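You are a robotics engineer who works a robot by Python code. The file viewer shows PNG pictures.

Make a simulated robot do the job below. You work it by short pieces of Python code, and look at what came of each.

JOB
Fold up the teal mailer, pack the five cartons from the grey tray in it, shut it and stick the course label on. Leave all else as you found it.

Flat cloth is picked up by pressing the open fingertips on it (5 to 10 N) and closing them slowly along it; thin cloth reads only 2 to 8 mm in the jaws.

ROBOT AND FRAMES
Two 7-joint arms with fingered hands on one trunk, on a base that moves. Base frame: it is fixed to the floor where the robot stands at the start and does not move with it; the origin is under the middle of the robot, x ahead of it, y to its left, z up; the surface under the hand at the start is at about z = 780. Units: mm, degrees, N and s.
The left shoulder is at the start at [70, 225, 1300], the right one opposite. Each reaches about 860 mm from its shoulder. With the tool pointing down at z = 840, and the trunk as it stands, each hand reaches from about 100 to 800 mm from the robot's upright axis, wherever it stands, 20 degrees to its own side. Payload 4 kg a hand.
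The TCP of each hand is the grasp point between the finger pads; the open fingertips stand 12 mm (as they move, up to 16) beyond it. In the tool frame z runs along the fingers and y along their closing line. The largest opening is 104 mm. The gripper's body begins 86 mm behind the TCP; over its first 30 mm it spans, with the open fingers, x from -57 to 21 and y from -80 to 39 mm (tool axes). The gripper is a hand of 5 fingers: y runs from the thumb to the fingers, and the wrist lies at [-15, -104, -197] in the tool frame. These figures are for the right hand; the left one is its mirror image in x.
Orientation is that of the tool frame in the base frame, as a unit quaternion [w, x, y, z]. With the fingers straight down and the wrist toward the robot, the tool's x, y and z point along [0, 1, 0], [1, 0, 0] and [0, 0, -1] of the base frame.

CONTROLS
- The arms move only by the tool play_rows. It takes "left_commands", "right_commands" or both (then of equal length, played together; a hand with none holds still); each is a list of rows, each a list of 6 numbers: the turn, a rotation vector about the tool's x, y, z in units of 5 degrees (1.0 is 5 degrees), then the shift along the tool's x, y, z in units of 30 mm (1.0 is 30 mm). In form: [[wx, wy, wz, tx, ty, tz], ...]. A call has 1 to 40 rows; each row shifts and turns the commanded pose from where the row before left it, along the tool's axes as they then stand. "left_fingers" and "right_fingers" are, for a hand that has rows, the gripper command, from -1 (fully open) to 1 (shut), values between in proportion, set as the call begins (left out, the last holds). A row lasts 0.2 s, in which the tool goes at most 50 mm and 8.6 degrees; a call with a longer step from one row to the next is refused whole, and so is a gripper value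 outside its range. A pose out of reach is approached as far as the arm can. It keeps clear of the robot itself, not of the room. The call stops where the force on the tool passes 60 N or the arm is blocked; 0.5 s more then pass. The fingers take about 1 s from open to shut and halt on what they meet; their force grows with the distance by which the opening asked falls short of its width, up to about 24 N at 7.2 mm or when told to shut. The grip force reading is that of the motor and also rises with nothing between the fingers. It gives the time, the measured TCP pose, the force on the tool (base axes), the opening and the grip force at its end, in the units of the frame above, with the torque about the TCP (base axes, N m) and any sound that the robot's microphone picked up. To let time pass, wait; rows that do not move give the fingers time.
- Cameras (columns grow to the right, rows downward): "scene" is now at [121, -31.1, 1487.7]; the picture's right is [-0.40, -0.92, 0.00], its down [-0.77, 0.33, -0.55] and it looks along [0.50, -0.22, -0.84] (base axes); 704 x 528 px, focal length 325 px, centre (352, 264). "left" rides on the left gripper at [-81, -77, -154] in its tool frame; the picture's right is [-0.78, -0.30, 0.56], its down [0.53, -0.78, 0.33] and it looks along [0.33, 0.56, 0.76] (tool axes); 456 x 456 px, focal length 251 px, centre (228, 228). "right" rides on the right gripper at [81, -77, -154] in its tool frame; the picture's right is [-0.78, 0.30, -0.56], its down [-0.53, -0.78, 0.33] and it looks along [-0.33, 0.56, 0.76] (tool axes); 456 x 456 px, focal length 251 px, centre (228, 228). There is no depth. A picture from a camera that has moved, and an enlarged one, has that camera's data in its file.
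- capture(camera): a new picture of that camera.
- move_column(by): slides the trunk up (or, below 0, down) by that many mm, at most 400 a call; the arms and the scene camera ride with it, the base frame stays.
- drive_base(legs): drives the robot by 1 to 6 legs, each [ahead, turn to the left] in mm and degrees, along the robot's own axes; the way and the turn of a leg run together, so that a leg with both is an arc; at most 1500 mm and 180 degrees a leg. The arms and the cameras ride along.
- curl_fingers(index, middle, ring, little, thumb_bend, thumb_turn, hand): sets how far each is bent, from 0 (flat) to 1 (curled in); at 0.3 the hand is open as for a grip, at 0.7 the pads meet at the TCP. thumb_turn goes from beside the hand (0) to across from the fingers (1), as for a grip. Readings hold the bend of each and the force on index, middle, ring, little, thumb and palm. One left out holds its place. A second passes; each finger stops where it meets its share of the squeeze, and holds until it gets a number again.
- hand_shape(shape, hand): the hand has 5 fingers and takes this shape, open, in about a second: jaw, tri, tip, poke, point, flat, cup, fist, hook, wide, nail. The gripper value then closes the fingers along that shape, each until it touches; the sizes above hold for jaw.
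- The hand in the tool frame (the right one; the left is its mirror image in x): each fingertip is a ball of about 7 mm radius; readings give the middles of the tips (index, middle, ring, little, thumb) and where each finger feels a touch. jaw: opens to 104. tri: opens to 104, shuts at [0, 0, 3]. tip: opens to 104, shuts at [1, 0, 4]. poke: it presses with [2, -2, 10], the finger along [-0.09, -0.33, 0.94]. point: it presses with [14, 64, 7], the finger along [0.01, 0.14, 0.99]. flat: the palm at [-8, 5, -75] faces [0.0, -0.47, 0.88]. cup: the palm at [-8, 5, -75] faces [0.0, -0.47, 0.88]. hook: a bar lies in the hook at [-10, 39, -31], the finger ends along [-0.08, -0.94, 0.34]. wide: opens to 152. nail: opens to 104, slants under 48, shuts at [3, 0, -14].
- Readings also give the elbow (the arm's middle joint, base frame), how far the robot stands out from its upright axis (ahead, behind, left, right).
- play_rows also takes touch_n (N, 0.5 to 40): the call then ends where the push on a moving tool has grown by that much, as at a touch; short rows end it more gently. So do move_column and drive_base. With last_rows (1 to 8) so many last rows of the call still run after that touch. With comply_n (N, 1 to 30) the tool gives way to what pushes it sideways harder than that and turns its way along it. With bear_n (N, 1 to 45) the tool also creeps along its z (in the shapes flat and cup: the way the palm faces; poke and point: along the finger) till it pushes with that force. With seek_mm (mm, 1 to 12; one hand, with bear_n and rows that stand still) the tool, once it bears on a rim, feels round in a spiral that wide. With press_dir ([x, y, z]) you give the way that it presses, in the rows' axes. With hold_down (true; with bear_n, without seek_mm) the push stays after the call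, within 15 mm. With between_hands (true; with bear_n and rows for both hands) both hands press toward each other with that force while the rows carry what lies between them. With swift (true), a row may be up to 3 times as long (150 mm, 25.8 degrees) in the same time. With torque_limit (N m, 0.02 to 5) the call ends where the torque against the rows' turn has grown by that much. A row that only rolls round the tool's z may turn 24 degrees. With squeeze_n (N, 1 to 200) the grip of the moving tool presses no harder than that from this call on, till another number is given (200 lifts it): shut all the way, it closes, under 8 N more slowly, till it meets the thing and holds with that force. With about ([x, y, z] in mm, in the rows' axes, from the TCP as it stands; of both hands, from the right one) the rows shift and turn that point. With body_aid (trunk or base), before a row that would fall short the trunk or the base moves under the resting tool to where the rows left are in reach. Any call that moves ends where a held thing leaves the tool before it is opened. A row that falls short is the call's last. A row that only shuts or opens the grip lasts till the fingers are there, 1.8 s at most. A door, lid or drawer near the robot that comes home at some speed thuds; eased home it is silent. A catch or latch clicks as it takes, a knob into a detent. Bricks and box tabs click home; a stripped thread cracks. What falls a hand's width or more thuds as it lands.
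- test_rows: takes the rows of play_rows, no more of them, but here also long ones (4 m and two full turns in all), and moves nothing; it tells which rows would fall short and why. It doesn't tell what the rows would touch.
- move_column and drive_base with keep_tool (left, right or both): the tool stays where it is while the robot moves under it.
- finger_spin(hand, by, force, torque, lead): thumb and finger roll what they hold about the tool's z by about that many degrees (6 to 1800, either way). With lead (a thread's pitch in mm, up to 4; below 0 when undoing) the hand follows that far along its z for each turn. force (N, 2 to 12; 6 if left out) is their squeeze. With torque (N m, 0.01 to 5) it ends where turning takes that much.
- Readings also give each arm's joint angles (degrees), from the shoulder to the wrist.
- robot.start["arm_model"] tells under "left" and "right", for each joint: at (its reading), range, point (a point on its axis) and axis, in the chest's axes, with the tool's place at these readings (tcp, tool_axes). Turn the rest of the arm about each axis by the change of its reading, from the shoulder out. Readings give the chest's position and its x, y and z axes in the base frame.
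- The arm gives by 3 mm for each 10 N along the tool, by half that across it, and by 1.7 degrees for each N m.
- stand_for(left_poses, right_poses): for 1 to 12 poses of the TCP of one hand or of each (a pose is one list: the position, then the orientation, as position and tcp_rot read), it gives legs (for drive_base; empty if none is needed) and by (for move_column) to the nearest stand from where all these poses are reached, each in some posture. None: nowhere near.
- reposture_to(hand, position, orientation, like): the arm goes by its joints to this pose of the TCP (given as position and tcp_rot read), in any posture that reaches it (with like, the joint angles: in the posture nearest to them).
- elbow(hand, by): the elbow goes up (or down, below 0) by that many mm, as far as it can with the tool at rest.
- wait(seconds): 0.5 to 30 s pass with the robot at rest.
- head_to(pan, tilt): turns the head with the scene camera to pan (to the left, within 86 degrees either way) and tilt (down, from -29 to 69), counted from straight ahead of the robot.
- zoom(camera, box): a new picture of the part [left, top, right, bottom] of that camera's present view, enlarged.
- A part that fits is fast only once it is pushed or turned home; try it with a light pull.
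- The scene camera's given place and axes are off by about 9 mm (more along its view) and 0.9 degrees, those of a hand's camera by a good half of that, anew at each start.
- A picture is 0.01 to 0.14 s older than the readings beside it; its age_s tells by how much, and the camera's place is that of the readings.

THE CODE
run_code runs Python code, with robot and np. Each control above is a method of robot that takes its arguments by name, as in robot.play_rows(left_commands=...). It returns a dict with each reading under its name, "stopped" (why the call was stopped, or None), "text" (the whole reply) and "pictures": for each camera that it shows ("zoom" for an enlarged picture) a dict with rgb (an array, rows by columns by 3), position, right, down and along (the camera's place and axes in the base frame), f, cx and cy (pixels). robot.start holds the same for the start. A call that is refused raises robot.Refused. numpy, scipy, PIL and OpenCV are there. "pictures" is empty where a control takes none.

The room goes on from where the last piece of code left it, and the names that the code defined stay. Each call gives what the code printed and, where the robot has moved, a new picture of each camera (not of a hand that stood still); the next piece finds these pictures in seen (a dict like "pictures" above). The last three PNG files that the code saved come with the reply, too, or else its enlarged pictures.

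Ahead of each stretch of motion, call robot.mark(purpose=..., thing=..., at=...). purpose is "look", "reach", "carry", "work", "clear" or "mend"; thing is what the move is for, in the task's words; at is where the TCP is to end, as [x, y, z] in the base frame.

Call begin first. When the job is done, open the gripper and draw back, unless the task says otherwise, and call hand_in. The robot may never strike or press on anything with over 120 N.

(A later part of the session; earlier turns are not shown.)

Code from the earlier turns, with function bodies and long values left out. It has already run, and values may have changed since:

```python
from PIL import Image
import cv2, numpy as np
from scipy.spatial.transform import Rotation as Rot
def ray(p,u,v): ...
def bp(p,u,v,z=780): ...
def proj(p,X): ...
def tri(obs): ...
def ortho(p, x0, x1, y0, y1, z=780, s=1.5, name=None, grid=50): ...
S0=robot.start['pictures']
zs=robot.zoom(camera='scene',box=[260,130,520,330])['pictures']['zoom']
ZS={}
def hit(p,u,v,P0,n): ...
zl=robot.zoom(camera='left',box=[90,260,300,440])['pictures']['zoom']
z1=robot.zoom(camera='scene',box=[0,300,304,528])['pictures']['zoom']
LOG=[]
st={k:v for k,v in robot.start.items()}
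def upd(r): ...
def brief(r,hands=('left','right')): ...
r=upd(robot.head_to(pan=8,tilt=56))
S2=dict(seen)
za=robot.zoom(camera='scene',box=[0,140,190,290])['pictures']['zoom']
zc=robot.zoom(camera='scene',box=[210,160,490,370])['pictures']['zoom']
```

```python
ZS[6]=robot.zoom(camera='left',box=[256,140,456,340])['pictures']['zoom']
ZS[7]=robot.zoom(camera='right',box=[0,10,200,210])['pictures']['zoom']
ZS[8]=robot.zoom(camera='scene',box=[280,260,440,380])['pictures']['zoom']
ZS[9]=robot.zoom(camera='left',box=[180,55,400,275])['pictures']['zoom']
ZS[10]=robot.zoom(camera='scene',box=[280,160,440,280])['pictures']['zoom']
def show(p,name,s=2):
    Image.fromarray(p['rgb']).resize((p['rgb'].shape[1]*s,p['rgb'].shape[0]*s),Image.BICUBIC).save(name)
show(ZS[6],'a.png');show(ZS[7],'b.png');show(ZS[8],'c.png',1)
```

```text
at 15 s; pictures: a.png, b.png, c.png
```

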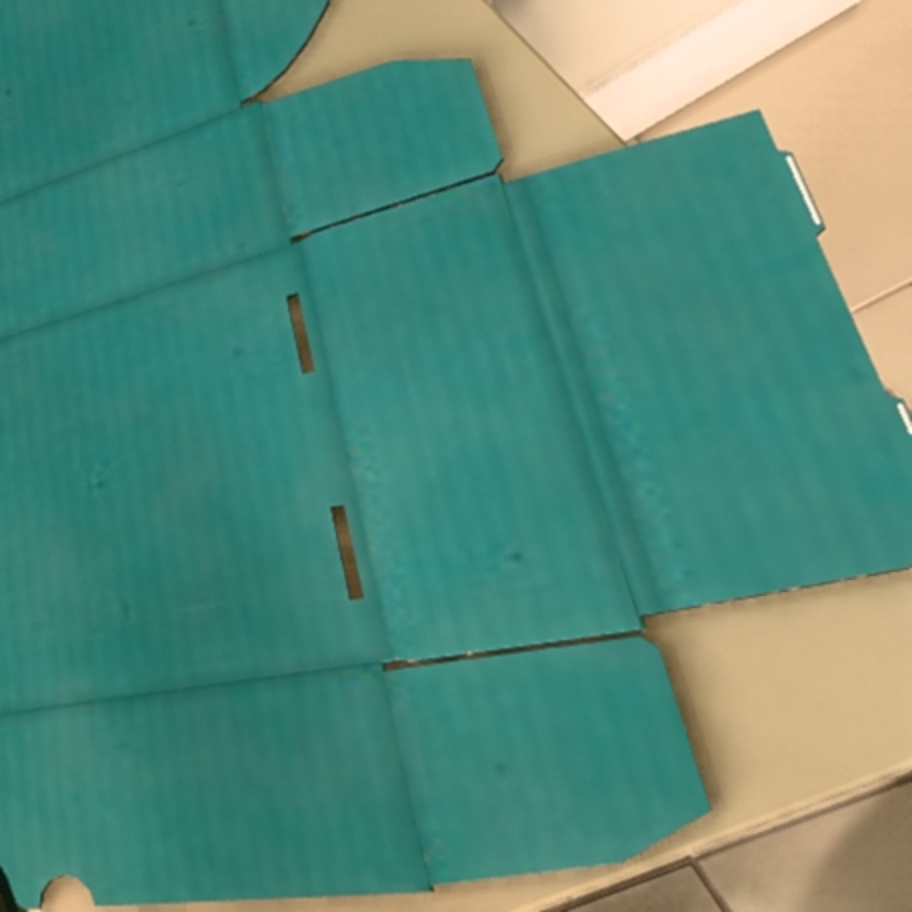

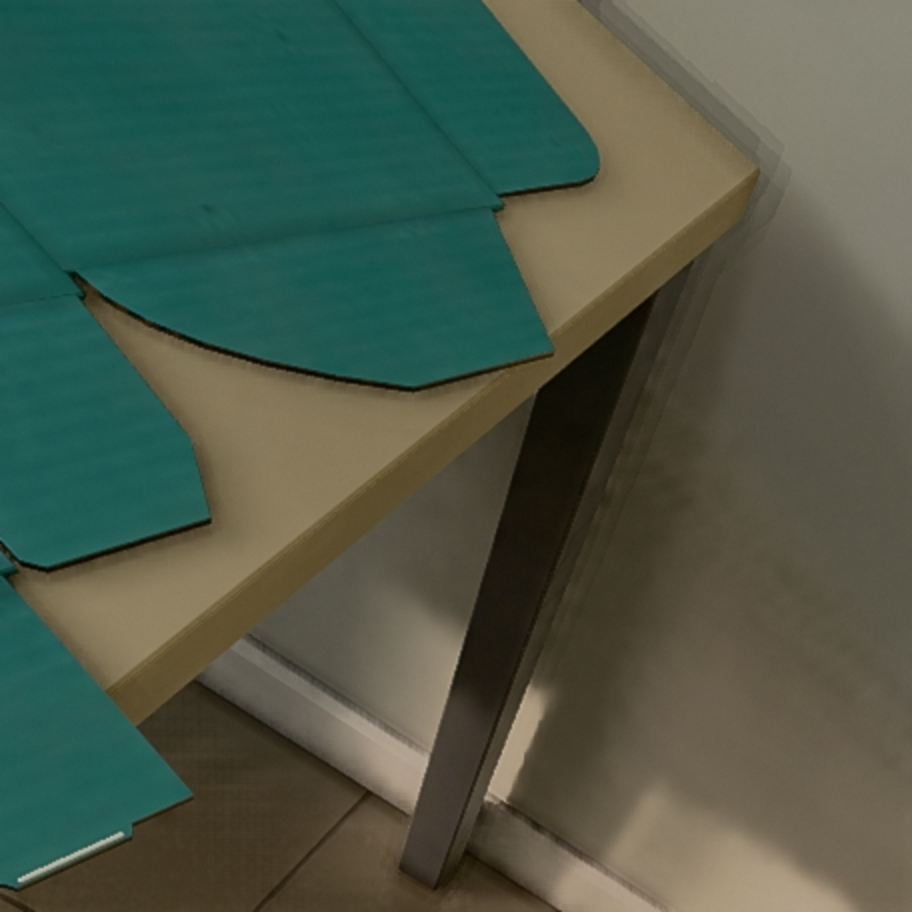

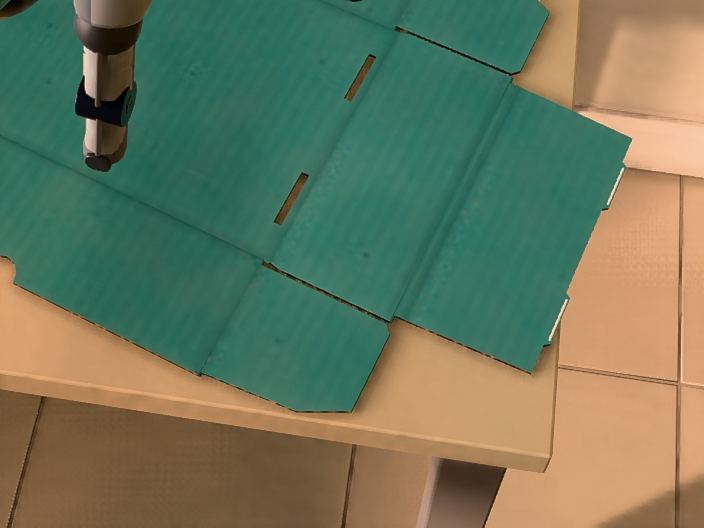

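```python
from scipy.optimize import least_squares
OBS=[]  # (cam, pic, name, u, v)
def add(cam,p,d,s=1):
    q={k:(np.array(v,float) if k in('position','right','down','along') else v) for k,v in p.items() if k!='rgb'}
    for k,(u,v) in d.items(): OBS.append((cam,q,k,u/s,v/s))
add('scene',ZS[0],dict(Linner_far=(48,113),Linner_near=(85,406),LBslot_far=(388,79),LBslot_near=(402,138),LFslot_far=(427,235),LFslot_near=(442,300),FwallL=(482,497),LFear1=(285,497),LFear2=(351,513)))
add('scene',ZS[1],dict(Rinner_near=(634,246),RFear1=(539,387),RFear2=(503,424),FwallR=(386,462),Router_near=(484,293),notchR=(129,517),RFslot_far=(272,221),RFslot_near=(298,281)))
add('scene',ZS[2],dict(lidL=(185,204),lidR=(603,137),Lflap1=(78,259),Lflap2=(96,345),LBear1=(73,485),LBear2=(122,456)))
add('scene',zs,dict(T_far=(315,30),T_near=(645,362),Rinner_far=(548,223)))
add('right',ZS[3],dict(Linner_far=(165,42),LBslot_far=(400,289),LBslot_near=(353,327),LFslot_far=(268,397),LFslot_near=(204,448),LBear1=(375,108),LBear2=(426,133)))
add('right',ZS[4],dict(Rinner_near=(343,322),RFear1=(191,383),RFear2=(134,386),FwallR=(38,340),Router_near=(234,260),T_near=(348,422)))
add('right',ZS[5],dict(notchR=(297,283)))
o=dict(LBslot_far=(218,545),LBslot_near=(210,594),LFslot_far=(194,674),LFslot_near=(186,723),RBslot_far=(574,609),RBslot_near=(565,659),RFslot_far=(550,739),RFslot_near=(542,788),lidR=(635,232),lidL=(292,169),T_far=(673,14),FwallR=(521,928),RFear1=(640,921),LBear1=(119,411))
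add('scene',z1,{k:tuple(proj(z1,[1000-v/1.5,-50-u/1.5,780])) for k,(u,v) in o.items()})
add('left',ZS[6],dict(RBslot_far=(292,295),RBslot_near=(308,372),RFslot_far=(337,507),RFslot_near=(356,598),Rinner_far=(759,111),RBear1=(471,59),RFear1=(710,808),RFear2=(628,859),FwallR=(432,889),Router_near=(643,629)),2)
add('right',ZS[7],dict(Rinner_far=(191,794),RBear1=(210,518),Rflap2=(415,386),Rflap1=(552,351),lidR=(503,204),T_far=(759,170)),2)
add('scene',ZS[8],dict(RBslot_far=(372,56),RBslot_near=(348,99),RFslot_far=(304,174),RFslot_near=(277,223),Rinner_far=(631,138),Rinner_near=(531,372),RBear1=(549,12),RFear1=(351,411),RFear2=(296,410),FwallR=(200,374),Router_near=(391,320),notchR=(16,284),T_near=(551,456)))
add('scene',zc,dict(T_far=(520,43),Rflap1=(517,152),Rflap2=(501,191),lidR=(477,119),lidL=(308,59),Lflap1=(250,57)))
add('left',S0['left'],dict(Linner_far=(337,145),Linner_near=(371,213),C_BR=(409.5,286),C_TR=(267,100)))
add('left',zl,dict(C_BL=(222,390)))
add('left',S2['left'],dict(T_far=(287,64),lidR=(297,106),Rflap1=(328,100)))
add('scene',za,dict(C_TR=(541,81),C_BR=(622,523),C_BL=(76,451)))
add('scene',S0['scene'],dict(C_TR=(224,225),C_BR=(284.5,343)))
CAL={c:np.zeros(6) for c in('scene','left','right')}
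def fix(p,cam,cal=None):
    c=(cal or CAL)[cam]
    R=np.stack([p['right'],p['down'],p['along']],1).astype(float)
    R2=R@Rot.from_rotvec(np.radians(c[3:])).as_matrix()
    q=dict(p);q['position']=np.array(p['position'],float)+R@c[:3]
    q['right'],q['down'],q['along']=R2.T
    return q
def BA(zfix=None,verbose=True):
    names=sorted({o[2] for o in OBS})
    init={}
    for n in names:
        ob=[(o[1],o[3],o[4]) for o in OBS if o[2]==n]
        init[n]=tri(ob)[0] if n.startswith('C_') else bp(*ob[0],782)
    x0=np.concatenate([np.zeros(18),[782.]]+[init[n] for n in names])
    def un(x):
        cal={c:x[6*i:6*i+6] for i,c in enumerate(('scene','left','right'))}
        return cal,x[18],{n:x[19+3*i:22+3*i] for i,n in enumerate(names)}
    def f(x):
        cal,z,P=un(x);res=[]
        for c,p,n,u,v in OBS:
            q=fix(p,c,cal);sig=np.hypot(1.0,p['f']*0.0008)
            res+=list((proj(q,P[n])-[u,v])/sig)
        for c,s in(('scene',1),('left',.55),('right',.55)):
            res+=list(cal[c]/(s*np.array([5,5,8,.55,.55,.55])))
        for n in names:
            if n.startswith('T_'): res.append((P[n][2]-z+2.5)/.7)
            elif not n.startswith('C_'): res.append((P[n][2]-z)/.5)
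        res.append((z-782.5)/5 if zfix is None else (z-zfix)/.3)
        return np.array(res)
    s=least_squares(f,x0,loss='soft_l1')
    cal,z,P=un(s.x)
    if verbose:
        print('z',z,'rms',np.sqrt(np.mean(s.fun**2)));np.set_printoptions(precision=2);print(cal);np.set_printoptions(precision=1)
        for i,o in enumerate(OBS):
            if np.abs(s.fun[2*i:2*i+2]).max()>1.8: print(o[0],o[2],s.fun[2*i:2*i+2])
    return cal,z,P
CAL,zb_,P=BA()
for n in P: print(n,P[n])
```

```text
z 780.3332134736243 rms 0.568948555671565
{'scene': array([ 6.27,  0.38,  6.85, -0.15,  0.34, -0.03]), 'left': array([-1.82, -0.58, -4.44, -0.05, -0.09,  0.13]), 'right': array([-0.24,  0.52, -7.42,  0.09, -0.21, -0.07])}
scene RFear2 [-3.   0.2]
scene T_near [ 2.7 -1.2]
right RFear2 [2.6 0.8]
left RFear2 [-1.9  0.2]
scene lidL [-2.4 -0.8]
C_BL [343.2 406.5 783.8]
C_BR [401.6  -4.5 783.1]
C_TR [ 551.    15.7 1040.9]
FwallL [ 413.8 -158.5  780.3]
FwallR [ 368.8 -400.7  780.3]
LBear1 [ 709.8 -136.1  780.3]
LBear2 [ 717.6 -162.9  780.3]
LBslot_far [ 621.5 -201.3  780.3]
LBslot_near [ 588.6 -195.2  780.3]
LFear1 [445.2 -86.7 780.3]
LFear2 [ 428.2 -108.3  780.3]
LFslot_far [ 536.6 -185.4  780.3]
LFslot_near [ 503.7 -179.1  780.4]
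Lflap1 [ 850.6 -185.6  780.4]
Lflap2 [ 790.3 -174.8  780.3]
Linner_far [664.6 -53.5 780.3]
Linner_near [516.1 -25.4 780.3]
RBear1 [ 636.2 -528.1  780.4]
RBslot_far [ 577.5 -435.3  780.4]
RBslot_near [ 545.2 -429.4  780.4]
RFear1 [ 372.3 -479.3  780.5]
RFear2 [ 364.8 -453.3  780.1]
RFslot_far [ 492.6 -419.6  780.4]
RFslot_near [ 460.2 -413.7  780.4]
Rflap1 [ 787.  -531.3  780.3]
Rflap2 [ 727.7 -521.4  780.4]
Rinner_far [ 565.  -588.6  780.4]
Rinner_near [ 416.7 -561.6  780.4]
Router_near [ 423.1 -486.2  780.3]
T_far [ 970.1 -502.9  777.8]
T_near [ 378.3 -578.7  777.5]
lidL [ 867.7 -251.   780.2]
lidR [ 825.9 -476.8  780.4]
notchR [ 388.5 -290.8  780.2]
at 15 s; pictures: none, as the robot has not moved
```

```python
def Rz(a): return Rot.from_euler('z',a,degrees=True).as_matrix()
sl=[n for n in P if 'slot' in n]
c0=np.mean([P[n] for n in sl],0)
dv=np.mean([P[n] for n in sl if n[0]=='L'],0)-np.mean([P[n] for n in sl if n[0]=='R'],0)
h0=np.degrees(np.arctan2(-dv[0],dv[1]));print(c0,h0)
for n in P: print(n,Rz(h0).T@(P[n]-c0))
def ortho2(p,c,h,u0,u1,v0,v1,s=2,name=None,grid=20,dz=0,axes=None):
    H=int((u1-u0)*s);W=int((v1-v0)*s)
    U,V=np.meshgrid(u1-(np.arange(H)+.5)/s,v1-(np.arange(W)+.5)/s,indexing='ij')
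    A=Rz(h) if axes is None else axes
    Pw=np.stack([U,V,np.full_like(U,dz)],-1)@A.T+c
    uv=proj(p,Pw).astype(np.float32)
    im=cv2.remap(np.ascontiguousarray(p['rgb']),uv[...,0]-.5,uv[...,1]-.5,cv2.INTER_CUBIC)
    if grid:
        ov=im.copy()
        us=range(int(np.ceil(u0/grid))*grid,int(u1)+1,grid);vs=range(int(np.ceil(v0/grid))*grid,int(v1)+1,grid)
        for x in us: r=int((u1-x)*s);cv2.line(ov,(0,r),(W,r),(255,255,0),1)
        for y in vs: cc=int((v1-y)*s);cv2.line(ov,(cc,0),(cc,H),(255,255,0),1)
        im=cv2.addWeighted(im,.8,ov,.2,0)
        for x in us: cv2.putText(im,str(x),(2,int((u1-x)*s)-2),0,.4,(255,0,0),1)
        for y in vs: cv2.putText(im,str(y),(int((v1-y)*s)+2,12),0,.4,(255,0,0),1)
    if name: Image.fromarray(im).save(name)
    return im
ortho2(fix(ZS[6],'left'),c0,h0,-170,170,-290,-60,s=3.5,name='a.png');
ortho2(fix(ZS[10],'scene'),c0,h0,60,400,-220,200,s=2.5,name='b.png');
```

```text
[ 540.7 -307.4  780.4] -10.567215919544736
C_BL [-325.1  665.5    3.4]
C_BR [-192.3  272.3    2.8]
C_TR [-49.2 319.5 260.5]
FwallL [-152.1  123.    -0. ]
FwallR [-151.8 -123.3   -0. ]
LBear1 [134.8 199.3  -0. ]
LBear2 [147.4 174.4  -0. ]
LBslot_far [ 60.  119.   -0.1]
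LBslot_near [ 26.5 119.1  -0. ]
LFear1 [-134.4  199.4   -0. ]
LFear2 [-147.1  175.1   -0. ]
LFslot_far [-26.5 119.1  -0.1]
LFslot_near [-60.  119.3   0. ]
Lflap1 [282.3 176.6   0. ]
Lflap2 [221.1 176.1  -0. ]
Linner_far [ 75.2 272.3  -0.1]
Linner_near [-75.9 272.7  -0. ]
RBear1 [ 134.3 -199.5    0. ]
RBslot_far [  59.7 -119.    -0. ]
RBslot_near [  26.8 -119.1   -0. ]
RFear1 [-134.  -199.9    0.1]
RFear2 [-146.2 -175.7   -0.2]
RFslot_far [ -26.8 -119.1    0.1]
RFslot_near [ -59.7 -119.3    0.1]
Rflap1 [ 283.2 -175.    -0.1]
Rflap2 [ 223.1 -176.1    0.1]
Rinner_far [  75.5 -272.     0.1]
Rinner_near [ -75.3 -272.6    0. ]
Router_near [ -82.9 -197.4   -0. ]
T_far [ 458.  -113.4   -2.5]
T_near [-109.9 -296.5   -2.8]
lidL [311.1 115.4  -0.1]
lidR [ 311.5 -114.2   -0. ]
notchR [-152.6  -11.7   -0.2]
at 15 s; pictures: a.png, b.png
```

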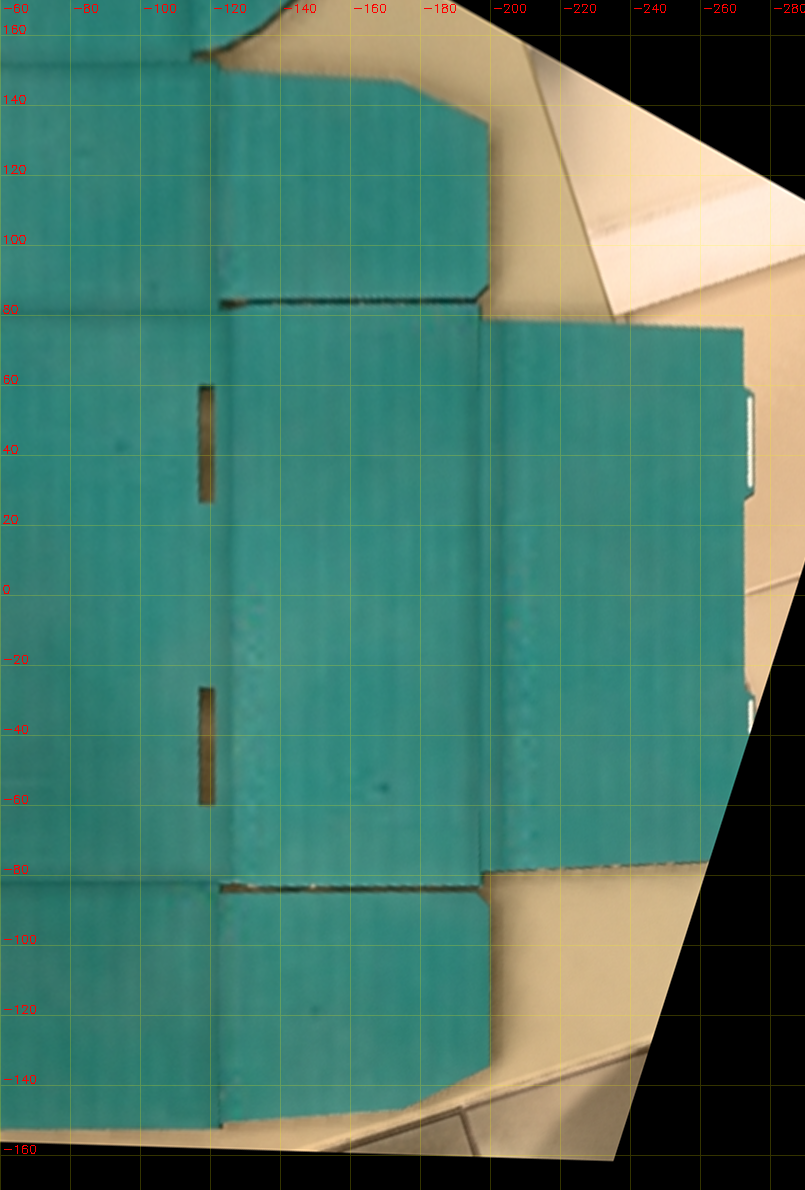

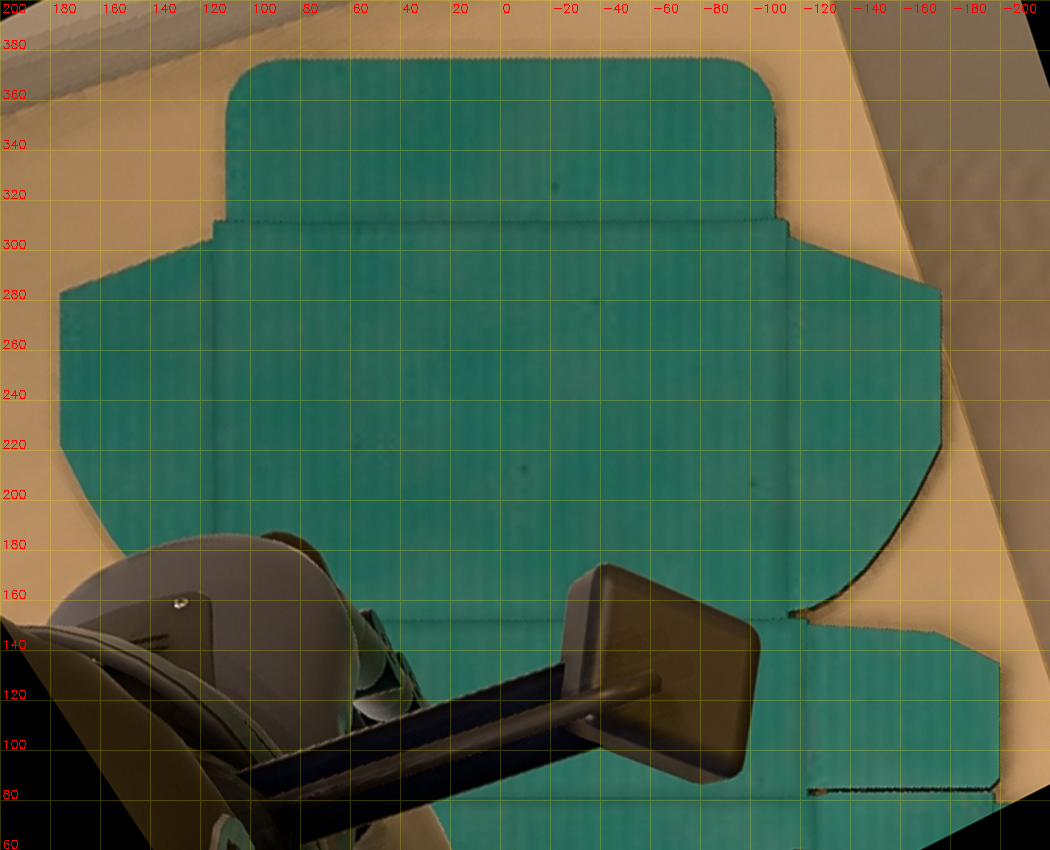

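```python
from scipy.spatial.transform import Slerp
from scipy.interpolate import PchipInterpolator, CubicSpline
R0=np.array([[0,1,0],[1,0,0],[0,0,-1.]])
def Rx(a): return Rot.from_euler('x',a,degrees=True).as_matrix()
def Ry(a): return Rot.from_euler('y',a,degrees=True).as_matrix()
def ori(yaw,pitch=0,roll=0):
    # pitch>0: tool z tilts toward +y_tool (forward); roll about tool y
    return Rz(yaw)@R0@Rx(-pitch)@Ry(roll)
def q2R(q): return Rot.from_quat([q[1],q[2],q[3],q[0]]).as_matrix()
def R2q(R): q=Rot.from_matrix(R).as_quat();return [q[3],q[0],q[1],q[2]]
def pose(h): return np.array(st[h+'_position'],float),q2R(st[h+'_tcp_rot'])
def ang(A,B): return np.degrees(Rot.from_matrix(A.T@B).magnitude())
def dense(wps,smooth=True,n=400):
    ps=np.array([w[0] for w in wps],float);Rs=[w[1] for w in wps]
    d=[max(np.linalg.norm(ps[i+1]-ps[i]),ang(Rs[i],Rs[i+1])*4.5,1e-3) for i in range(len(ps)-1)]
    s=np.concatenate([[0],np.cumsum(d)]);t=np.linspace(0,s[-1],n)
    Pp=PchipInterpolator(s,ps)(t) if smooth and len(ps)>2 else np.stack([np.interp(t,s,ps[:,i]) for i in range(3)],1)
    Rr=Slerp(s,Rot.from_matrix(np.array(Rs)))(t)
    return Pp,Rr
def sample(wps,step=30,astep=6.5,smooth=True,ease=True,n=None):
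    Pp,Rr=dense(wps,smooth)
    dp=np.linalg.norm(np.diff(Pp,axis=0),axis=1)/step;da=np.degrees((Rr[:-1].inv()*Rr[1:]).magnitude())/astep
    c=np.concatenate([[0],np.cumsum(np.maximum(dp,da)+1e-9)])
    if n is None: n=max(1,int(np.ceil(c[-1]+(1.4 if ease and c[-1]>2 else 0))))
    w=np.ones(n)
    if ease and n>=4: w[0]=w[-1]=.45;w[1]=w[-2]=.85
    tt=np.cumsum(w)/w.sum()*c[-1]
    idx=np.interp(tt,c,np.arange(len(c)))
    sl=Slerp(np.arange(len(c)),Rr)
    return [(np.array([np.interp(i,np.arange(len(c)),Pp[:,k]) for k in range(3)]),sl(min(i,len(c)-1)).as_matrix()) for i in idx]
def torows(start,poses):
    p,R=start;rows=[]
    for q,Q in poses:
        w=np.degrees(Rot.from_matrix(R.T@Q).as_rotvec())/5;t=R.T@(q-p)/30
        rows.append([float(x) for x in np.concatenate([w,t])]);p,R=q,Q
    return rows
def plan(h,wps,start=None,**k):
    s=start or pose(h)
    return torows(s,sample([s]+list(wps),**k))
def go(h,wps,fingers=None,step=30,astep=6.5,smooth=True,ease=True,still=0,show=True,start=None,**kw):
    rows=plan(h,wps,start=start,step=step,astep=astep,smooth=smooth,ease=ease)+[[0.]*6]*still
    a={h+'_commands':rows}
    if fingers is not None: a[h+'_fingers']=fingers
    r=upd(robot.play_rows(**a,**kw));LOG.append(r)
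    if show:
        brief(r,(h,));print(' rows',len(rows),'err',np.array(r[h+'_position'])-wps[-1][0],round(ang(q2R(r[h+'_tcp_rot']),wps[-1][1]),1))
    return r
def test(h,wps,start=None,**k):
    r=robot.test_rows(**{h+'_commands':plan(h,wps,start=start,**k)});print(r['text']);return r
def mk(purpose,thing,at): robot.mark(purpose=purpose,thing=thing,at=[round(float(x),1) for x in at])
MC=c0.copy();MH=h0
def M(u,v,z=0): return MC+Rz(MH)@np.array([u,v,z],float)
def Minv(X): return Rz(MH).T@(np.array(X)-MC)
def Mo(yaw,pitch=0,roll=0): return ori(MH+yaw,pitch,roll)
w=[(M(-10,20,35),Mo(-60))]
test('left',w)
mk('reach','teal mailer',M(-10,20,12))
r=go('left',w,fingers=-0.3)
print(r['text'])
```

```text
every row is in reach
left fingertips at the last pose, as now bent (base frame): [[548.0, -341.0, 813.0], [565.0, -336.0, 812.0], [581.0, -332.0, 816.0], [594.0, -324.0, 835.0], [515.0, -229.0, 814.0]]
t 17.8 stopped: None
left p [ 535.4 -285.   815.4] q [-0.001, 0.986, 0.168, -0.002] F [0.2, 0.1, 0.5] T [-0.02, -0.01, -0.01] w 68.9 ff [0.0, 0.0, 0.0, 0.0, 0.0, 0.0] J [32.0, 23.0, -27.6, 64.0, 67.8, -73.6, -72.9]
{"left joints allow a turn about the tool's z of": [50.0, -120.0]}
 rows 14 err [0.8 0.9 0. ] 0.3
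time: 17.8
left_position: [535.4, -285.0, 815.4]
left_tcp_rot: [-0.001, 0.986, 0.168, -0.002]
left_wrist_force: [0.2, 0.1, 0.5]
left_torque: [-0.02, -0.01, -0.01]
left_gripper_width: 68.9
left_grasp_force: 0.0
left_shape: jaw
left_bend: [0.44, 0.44, 0.44, 0.44, 0.43, 0.99]
left_finger forces: [0.0, 0.0, 0.0, 0.0, 0.0, 0.0]
left_fingertips: [[-6.3, 40.1, 4.2], [11.2, 41.1, 4.1], [27.3, 42.4, 0.0], [42.0, 42.2, -12.4], [0.0, -41.1, 3.0]]
left_joint angles: [32.0, 23.0, -27.6, 64.0, 67.8, -73.6, -72.9]
left_elbow: [206.5, -171.5, 1048.3]
right_position: [525.1, -789.5, 974.4]
right_tcp_rot: [0.0, 0.654, 0.757, 0.0]
right_wrist_force: [-0.1, 0.3, -0.1]
right_torque: [0.01, -0.04, 0.04]
right_gripper_width: 103.6
right_grasp_force: 0.0
right_shape: jaw
right_bend: [0.3, 0.3, 0.3, 0.3, 0.3, 0.97]
right_finger forces: [0.0, 0.1, 0.1, 0.1, 0.0, 0.0]
right_fingertips: [[5.6, 58.2, 3.2], [-11.3, 59.2, 4.0], [-27.7, 58.9, -0.2], [-43.5, 57.2, -18.9], [0.2, -59.1, 2.3]]
right_joint angles: [3.8, 39.5, -3.0, 122.8, 30.5, -82.3, 22.5]
right_elbow: [183.4, -961.9, 1045.1]
left joints allow a turn about the tool's z of: [50.0, -120.0]
trunk travel left (down, up): [-795.0, 145.0]
robot x, y, heading: [10.2, -548.1, 8.3]
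stands out: [623.0, 270.0, 418.0, 512.0]
chest position: [11.8, -547.6, 1300.1]
chest axes: [[0.9894, 0.145, -0.0002], [-0.145, 0.9894, 0.0], [0.0002, 0.0, 1.0]]
head pan, tilt: [8.0, 56.0]
at 18 s; pictures: scene, left
```

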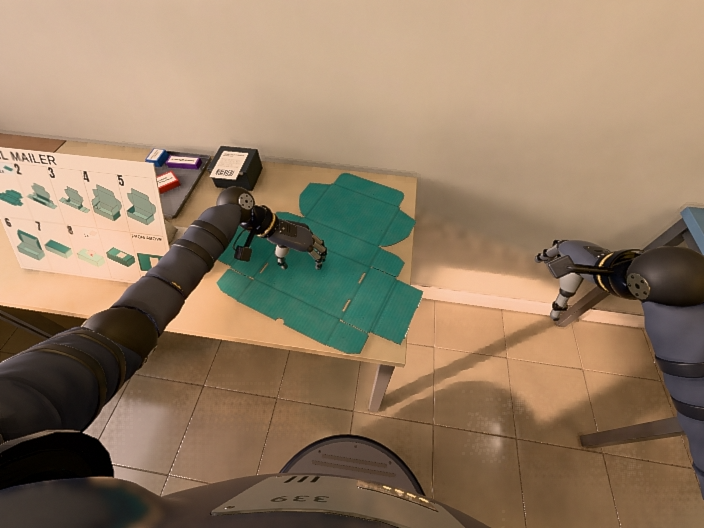

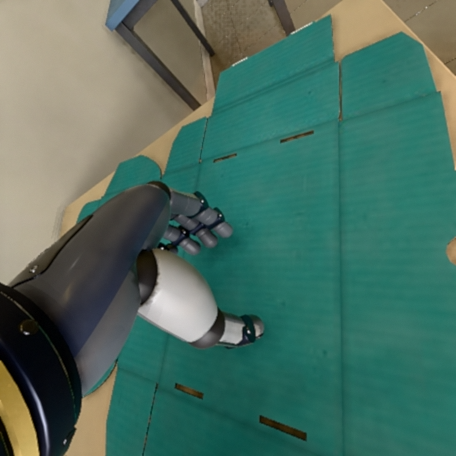

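```python
add('left',seen['left'],dict(RBslot_far=(213,161),RBslot_near=(237.5,154),RFslot_far=(280,141),RFslot_near=(313.5,132),LBslot_far=(175,386),LBslot_near=(203,396),LFslot_far=(260,419),LFslot_near=(306.5,437),Rinner_far=(220,72),Rinner_near=(331,15),RFear1=(402,32)))
r=go('left',[(M(-10,20,2),Mo(-60))],step=5,ease=False,touch_n=3)
print(r['text'][:700])
p,R=pose('left');print([p+R@np.array(t) for t in st['left_fingertips']])
robot.zoom(camera='scene',box=[220,180,350,280]);
```

```text
t 19.5 stopped: stopped in row 6 (left hand): the force on the tool changed by as much as was asked; the commanded pose now lies on the row's line, as far along as the tool got
left p [ 534.5 -286.4  794.6] q [-0.001, 0.986, 0.168, -0.001] F [0.3, 0.8, 0.7] T [-0.04, 0.02, 0.02] w 68.8 ff [0.1, 0.6, 0.1, 0.1, 0.0, 0.0] J [31.6, 21.7, -27.8, 60.4, 67.7, -71.3, -75.8]
{'left_touch': [None, [6.9, 39.8, 11.6], None, None, None], "left joints allow a turn about the tool's z of": [50.0, -120.0], 'stopped in row 6 (left hand)': "the force on the tool changed by as much as was asked; the commanded pose now lies on the row's line, as far along as the tool got"}
 rows 7 err [-0.1 -0.5 12.2] 0.2
time: 19.5
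left_position: [534.5, -286.4, 794.6]
left_tcp_rot: [-0.001, 0.986, 0.168, -0.001]
left_wrist_force: [0.3, 0.8, 0.7]
left_torque: [-0.04, 0.02, 0.02]
left_gripper_width: 68.8
left_grasp_force: 0.0
left_shape: jaw
left_bend: [0.44, 0.44, 0.44, 0.44, 0.43, 0.99]
left_finger forces: [0.1, 0.6, 0.1, 0.1, 0.0, 0.0]
left_fingertips: [[-6.3, 40.1, 4.2], [10.8, 39.9, 4.4], [27.3, 42.4, 0.0], [42.0, 42.2, -12.4], [0.0, -41.1, 3.0]]
left_touch: [-, [6.9, 39.8, 11.6], -, -, -]
left_joint angles: [31.6, 21.7, -27.8, 60.4, 67.7, -71.3, -75.8]
left_elbow: [204.8, -178.9, 1044.7]
right_position: [525.0, -789.4, 974.3]
right_tcp_rot: [0.0, 0.654, 0.757, 0.0]
right_wrist_force: [0.2, 0.3, 0.0]
rig
[array([ 541.8, -326.3,  790.3]), array([ 557.9, -320.5,  790.1]), array([ 574.3, -317.4,  794.5]), array([ 588.1, -312.3,  806.8]), array([ 520.9, -247.6,  791.7])]
at 20 s; pictures: scene, left, 038_zoom.png
```

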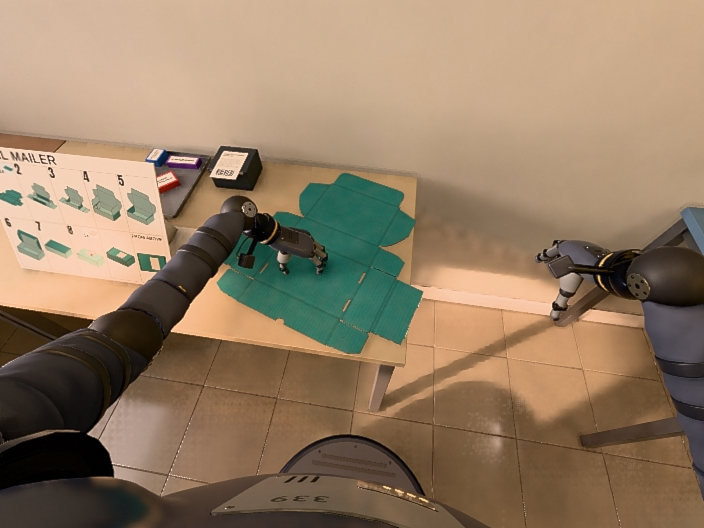

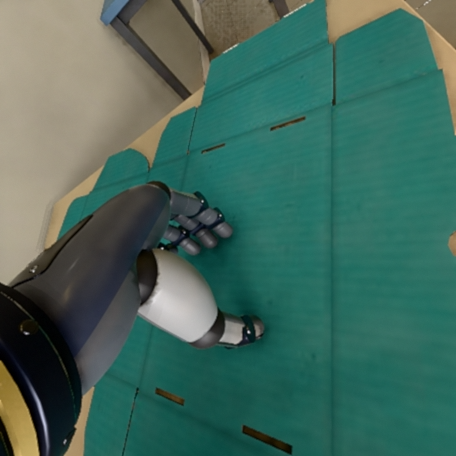

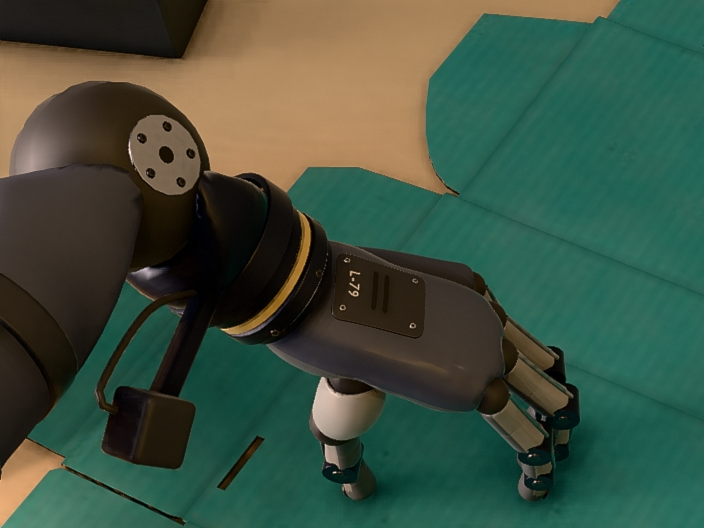

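```python
CAL,zb_,P=BA(zfix=782.8)
c0=np.mean([P[n] for n in sl],0)
dv=np.mean([P[n] for n in sl if n[0]=='L'],0)-np.mean([P[n] for n in sl if n[0]=='R'],0)
h0=np.degrees(np.arctan2(-dv[0],dv[1]));print(c0,h0,np.linalg.norm(dv),P['T_near'],P['T_far'],P['C_BR'],P['C_TR'],P['C_BL'])
MC=c0.copy();MH=h0
TC=P['T_near'].copy();TC[2]=780;TH=7.7
def T(a,b,z=0): return TC+Rz(TH)@np.array([a,b,z],float)
def Tinv(X): return Rz(TH).T@(np.array(X)-TC)
p,R=pose('left');rel=Minv(p);relR=Rz(MH).T@R
c1=T(100,85,2.8);h1=TH
tgt=(c1+Rz(h1)@rel,Rz(h1)@relR);print(tgt[0])
test('left',[tgt])
mk('carry','teal mailer',tgt[0])
rows=[[0.]*6]*3+plan('left',[tgt],step=18,astep=3)
r=upd(robot.play_rows(left_commands=rows,bear_n=8,hold_down=True));brief(r,('left',));print(r['left_fingertips'],r.get('left_touch'))
```

```text
z 782.7561192281661 rms 0.6031318174993622
{'scene': array([ 6.43, -0.37,  5.38, -0.11,  0.35,  0.01]), 'left': array([-0.98,  0.11, -6.67,  0.19, -0.31,  0.15]), 'right': array([ 0.87,  0.17, -8.96,  0.13, -0.15, -0.06])}
scene RFear2 [-3.2 -0.1]
scene T_far [-1.8 -1. ]
scene T_near [ 2.6 -1.4]
right RFear2 [2.5 0.8]
left RFear2 [-2.3  0.3]
scene lidL [-2.4 -0.6]
[ 540.7 -307.8  782.8] -10.559484583611615 238.27723194043767 [ 378.4 -578.6  780. ] [ 970.2 -503.4  780.3] [401.9  -4.9 785.8] [ 550.8   15.  1042.9] [343.7 404.1 787.9]
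[ 453.5 -462.7  794.6]
every row is in reach
left fingertips at the last pose, as now bent (base frame): [[475.0, -498.0, 790.0], [487.0, -486.0, 790.0], [501.0, -478.0, 795.0], [514.0, -470.0, 807.0], [429.0, -429.0, 791.0]]
t 23.2 stopped: None
left p [ 455.6 -461.5  793.9] q [0.002, 0.947, 0.322, 0.002] F [0.4, 2.0, 7.9] T [0.02, -0.02, -0.05] w 64.0 ff [2.5, 1.4, 0.0, 0.0, 3.9, 0.0] J [11.6, 13.0, -34.1, 92.0, 35.3, -61.3, -31.0]
{'left_still pressing with': 8, 'left_touch': [[-9.9, 42.1, 10.5], [6.7, 39.3, 12.7], None, None, [-1.4, -47.0, 11.2]], "left joints allow a turn about the tool's z of": [170.0, -50.0]}
[[-5.8, 39.2, 3.9], [11.0, 40.2, 3.2], [27.3, 42.4, 0.0], [42.0, 42.2, -12.4], [2.0, -41.6, 2.1]] [[-9.9, 42.1, 10.5], [6.7, 39.3, 12.7], None, None, [-1.4, -47.0, 11.2]]
at 23 s; pictures: scene, left
```

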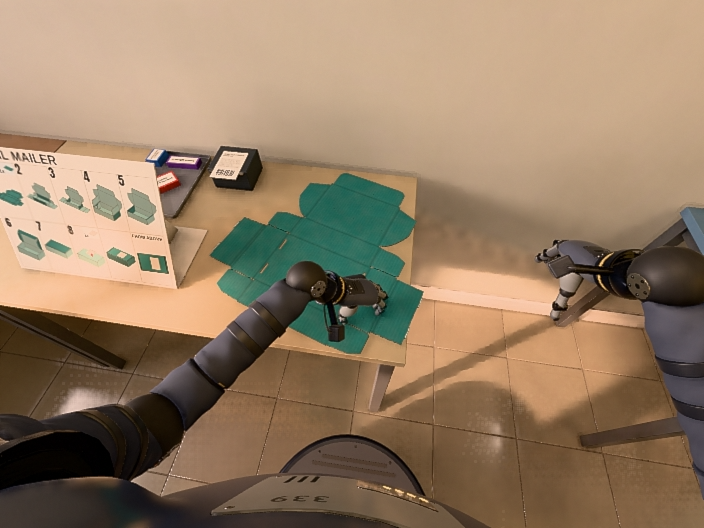

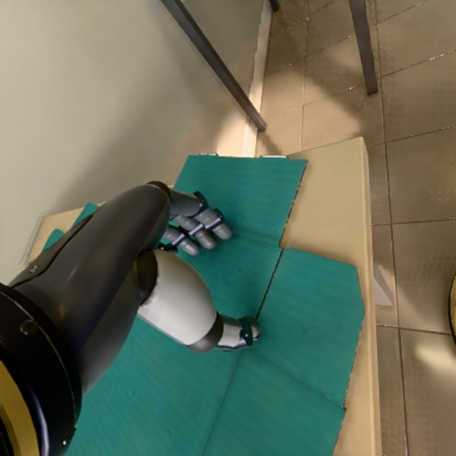

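```python
mk('mend','teal mailer',M(-15,10,12))
p,R=pose('left')
r=go('left',[(p+[5,10,18],R),(M(-15,10,28),Mo(-70))],fingers=-1)
r=upd(robot.hand_shape(shape='wide',hand='left'));print(r['left_fingertips'],r['left_bend'])
```

```text
t 25.3 stopped: None
left p [ 527.  -295.2  807.4] q [-0.001, 0.997, 0.083, -0.003] F [0.4, -1.0, 0.1] T [-0.05, 0.0, -0.02] w 96.6 ff [0.0, 0.1, 0.0, 0.0, 0.1, 0.1] J [34.1, 22.2, -31.5, 60.3, 70.9, -76.5, -81.6]
{"left joints allow a turn about the tool's z of": [50.0, -130.0]}
 rows 8 err [-0.8 -0.  -3.4] 0.4
[[-5.4, 81.6, -14.0], [10.2, 80.6, -10.6], [27.3, 78.5, -13.2], [43.7, 71.8, -32.2], [0.4, -83.7, -14.6]] [0.15, 0.18, 0.16, 0.07, 0.0, 1.0]
at 26 s; pictures: scene, left
```

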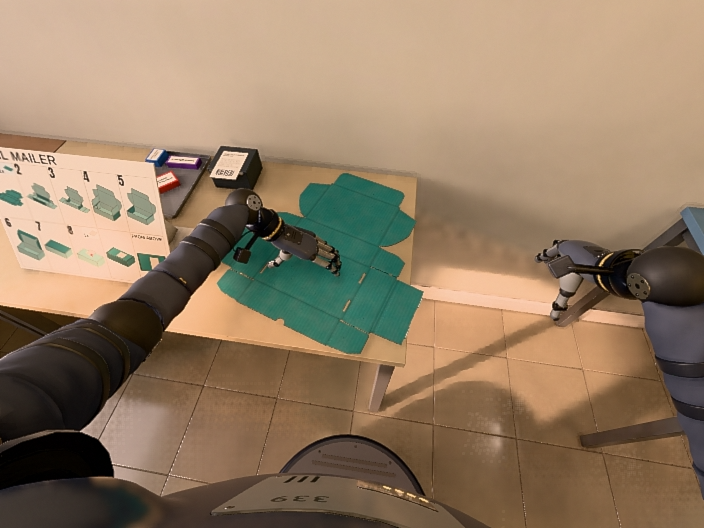

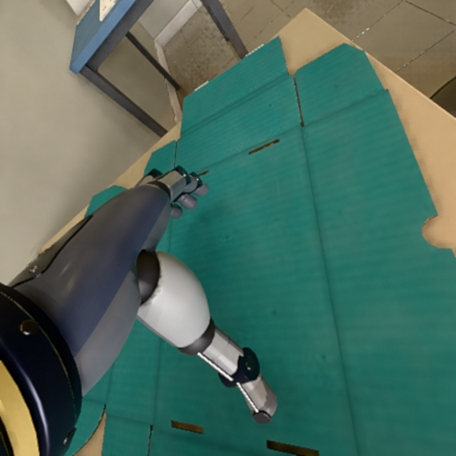

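```python
mk('reach','teal mailer',M(-15,10,-5))
r=go('left',[(M(-15,10,3),Mo(-70,1.0))],step=12,ease=False,show=False)
r=go('left',[(M(-15,10,-12),Mo(-70,1.0))],step=5,ease=False,touch_n=5)
print(r['left_fingertips'],r.get('left_touch'))
```

```text
t 28.4 stopped: stopped in row 3 (left hand): the force on the tool changed by as much as was asked; the commanded pose now lies on the row's line, as far along as the tool got
left p [ 527.8 -293.8  774.9] q [0.008, 0.997, 0.083, 0.002] F [-0.9, 0.0, 1.7] T [0.09, 0.02, 0.1] w 151.8 ff [0.1, 0.2, 0.0, 0.1, 1.0, 0.0] J [34.6, 19.8, -31.1, 52.1, 71.7, -73.4, -88.5]
{'left_touch': [None, None, None, None, [-0.1, -84.4, -8.2]], "left joints allow a turn about the tool's z of": [30.0, -120.0], 'stopped in row 3 (left hand)': "the force on the tool changed by as much as was asked; the commanded pose now lies on the row's line, as far along as the tool got"}
 rows 3 err [0.  1.4 4.1] 0.2
[[-6.6, 82.9, -14.6], [11.2, 83.0, -13.1], [28.5, 83.6, -17.8], [45.8, 76.8, -36.5], [0.3, -83.6, -16.1]] [None, None, None, None, [-0.1, -84.4, -8.2]]
at 28 s; pictures: scene, left
```

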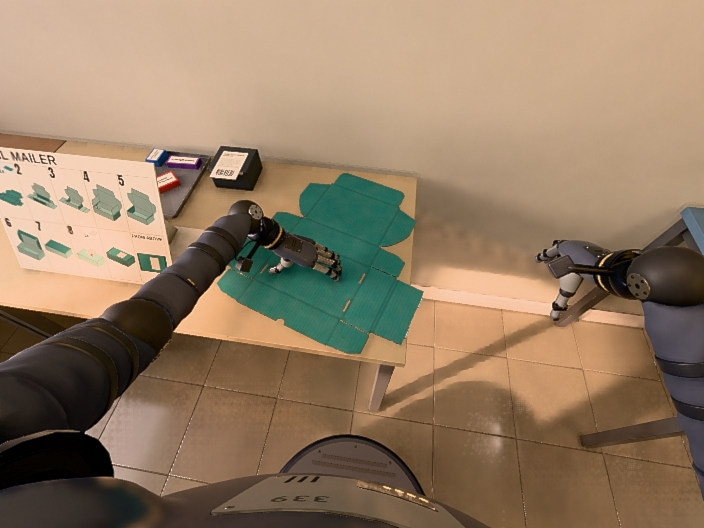

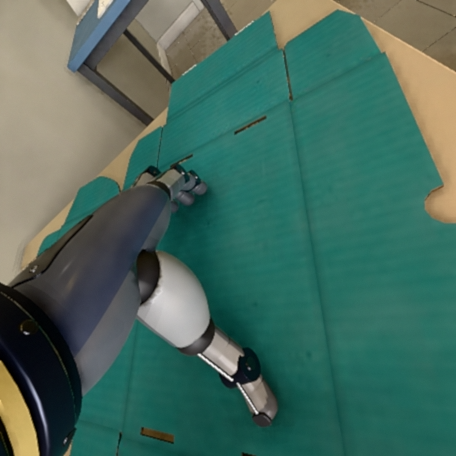

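```python
p,R=pose('left');rel=Minv(p);relR=Rz(MH).T@R
tgt=(c1+Rz(h1)@rel,Rz(h1)@relR)
full=sample([(p,R),tgt],step=18,astep=3)
mk('carry','teal mailer',tgt[0])
rows=[[0.]*6]*3+torows((p,R),full[:4])
r=upd(robot.play_rows(left_commands=rows,bear_n=8,hold_down=True));brief(r,('left',));print(r['left_fingertips'],r.get('left_touch'),np.array(r['left_position'])-p)
```

```text
t 30.4 stopped: None
left p [ 506.1 -344.   775.4] q [0.01, 0.992, 0.126, 0.004] F [1.5, 2.7, 9.0] T [0.03, -0.03, -0.06] w 151.8 ff [0.0, 4.0, 0.0, 0.0, 4.6, 0.0] J [27.3, 19.7, -31.8, 65.5, 67.0, -68.7, -75.3]
{'left_still pressing with': 8, 'left_touch': [None, [9.0, 86.7, -6.7], None, None, [-0.4, -84.9, -9.9]], "left joints allow a turn about the tool's z of": [60.0, -100.0]}
[[-6.6, 82.9, -14.6], [11.2, 83.0, -13.1], [28.5, 83.6, -17.8], [45.8, 76.8, -36.5], [0.3, -83.6, -16.1]] [None, [9.0, 86.7, -6.7], None, None, [-0.4, -84.9, -9.9]] [-21.7 -50.2   0.5]
at 30 s; pictures: scene, left
```

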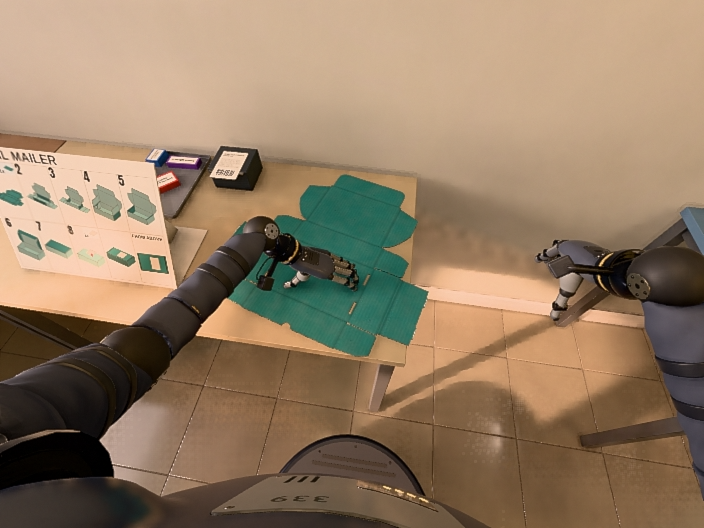

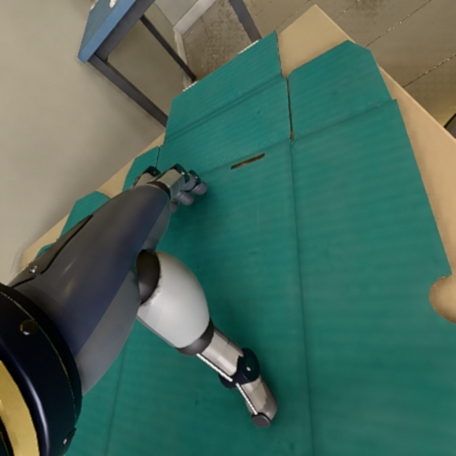

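```python
def HR(axis,pt,a):
    Tm=np.eye(4);R=Rot.from_rotvec(np.radians(a)*np.array(axis,float)).as_matrix();Tm[:3,:3]=R;Tm[:3,3]=np.array(pt)-R@np.array(pt);return Tm
ZH=-1.3 # hinge depth below top face
PAN={}
PAN['base']=(None,None,None,[(-81.5,-125.5),(-81.5,125.5),(81.5,125.5),(81.5,-125.5)])
PAN['F']=('base',(0,1,0),(-81.5,0,ZH),[(-81.5,-123),(-152,-123),(-152,-12),(-141,-6),(-141,6),(-152,12),(-152,123),(-81.5,123)])
PAN['B']=('base',(0,-1,0),(81.5,0,ZH),[(81.5,-123),(152,-123),(152,123),(81.5,123)])
PAN['lid']=('B',(0,-1,0),(152,0,ZH),[(152,-114.7),(311.5,-114.7),(311.5,114.7),(152,114.7)])
PAN['tuck']=('lid',(0,-1,0),(311.5,0,ZH),[(311.5,-110),(355,-110),(366,-107),(374,-99),(377,-88),(377,88),(374,99),(366,107),(355,110),(311.5,110)])
for S,g in(('L',1),('R',-1)):
    PAN['eF'+S]=('F',(g,0,0),(0,g*122.5,ZH),[(-84.7,g*123),(-84.7,g*196),(-88,g*199.5),(-134.3,g*199.5),(-147,g*175),(-150,g*123)])
    PAN['eB'+S]=('B',(g,0,0),(0,g*122.5,ZH),[(84.7,g*123),(84.7,g*196),(88,g*199.5),(134.3,g*199.5),(147,g*175),(150,g*123)])
    PAN['o'+S]=('base',(g,0,0),(0,g*125.5,ZH),[(-83,g*125.5),(-83,g*197.3),(83,g*197.3),(83,g*125.5)])
    PAN['s'+S]=('o'+S,(g,0,0),(0,g*197.3,ZH),[(-79,g*197.3),(-79,g*203.7),(79,g*203.7),(79,g*197.3)])
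    PAN['i'+S]=('s'+S,(g,0,0),(0,g*203.7,ZH),[(-78.7,g*203.7),(-75.5,g*272.3),(-59,g*272.3),(-57,g*275.5),(-30,g*275.5),(-28,g*272.3),(28,g*272.3),(30,g*275.5),(57,g*275.5),(59,g*272.3),(75.5,g*272.3),(78.7,g*203.7)])
    PAN['d'+S]=('lid',(g,0,0),(0,g*114.7,ZH),[(155,g*114.7),(158,g*126),(168,g*141),(182,g*154),(200,g*166),(222,g*176),(283,g*176),(305,g*114.7)])
    PAN['slF'+S]=('base',None,None,[(-60,g*117),(-26.6,g*117),(-26.6,g*121.3),(-60,g*121.3)])
    PAN['slB'+S]=('base',None,None,[(60,g*117),(26.6,g*117),(26.6,g*121.3),(60,g*121.3)])
ANG={}
def baseT(c=None,h=None,tilt=(0,0)):
    Tm=np.eye(4);Tm[:3,:3]=Rz(MH if h is None else h)@Rx(tilt[0])@Ry(tilt[1]);Tm[:3,3]=MC if c is None else c;return Tm
def panT(n,A=None,B=None):
    A=ANG if A is None else A
    par,ax,pt,_=PAN[n]
    if par is None: return baseT() if B is None else B
    Tp=panT(par,A,B)
    return Tp if ax is None else Tp@HR(ax,pt,A.get(n,0))
def pp(n,u,v,z=0,A=None,B=None): return (panT(n,A,B)@np.array([u,v,z,1.]))[:3]
def overlay(p,cam,name,A=None,B=None,s=1,extra=None,only=None,z=0):
    q=fix(p,cam);im=cv2.resize(p['rgb'],None,fx=s,fy=s,interpolation=cv2.INTER_CUBIC).copy()
    for n in (only or PAN):
        pts=np.array([pp(n,u,v,z,A,B) for u,v in PAN[n][3]])
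        if ((pts-q['position'])@q['along']).min()<10: continue
        cv2.polylines(im,[np.round((proj(q,pts)*s-.5)*16).astype(np.int32)],True,(255,60,60),1,cv2.LINE_AA,4)
    for X in (extra if extra is not None else []):
        u,v=proj(q,X)*s;cv2.circle(im,(int(u),int(v)),3,(255,255,0),1)
    Image.fromarray(im).save(name)
def tips(h):
    p,R=pose(h);return np.array([p+R@np.array(t) for t in st[h+'_fingertips']])
zz=robot.zoom(camera='scene',box=[200,160,480,370])['pictures']['zoom']
zl2=robot.zoom(camera='left',box=[190,320,310,440])['pictures']['zoom']
zl3=robot.zoom(camera='scene',box=[270,235,380,317])['pictures']['zoom']
overlay(zz,'scene','a.png',extra=tips('left'));show(zl2,'b.png',1);show(zl3,'c.png',1)
```

```text
at 30 s; pictures: a.png, b.png, c.png
```

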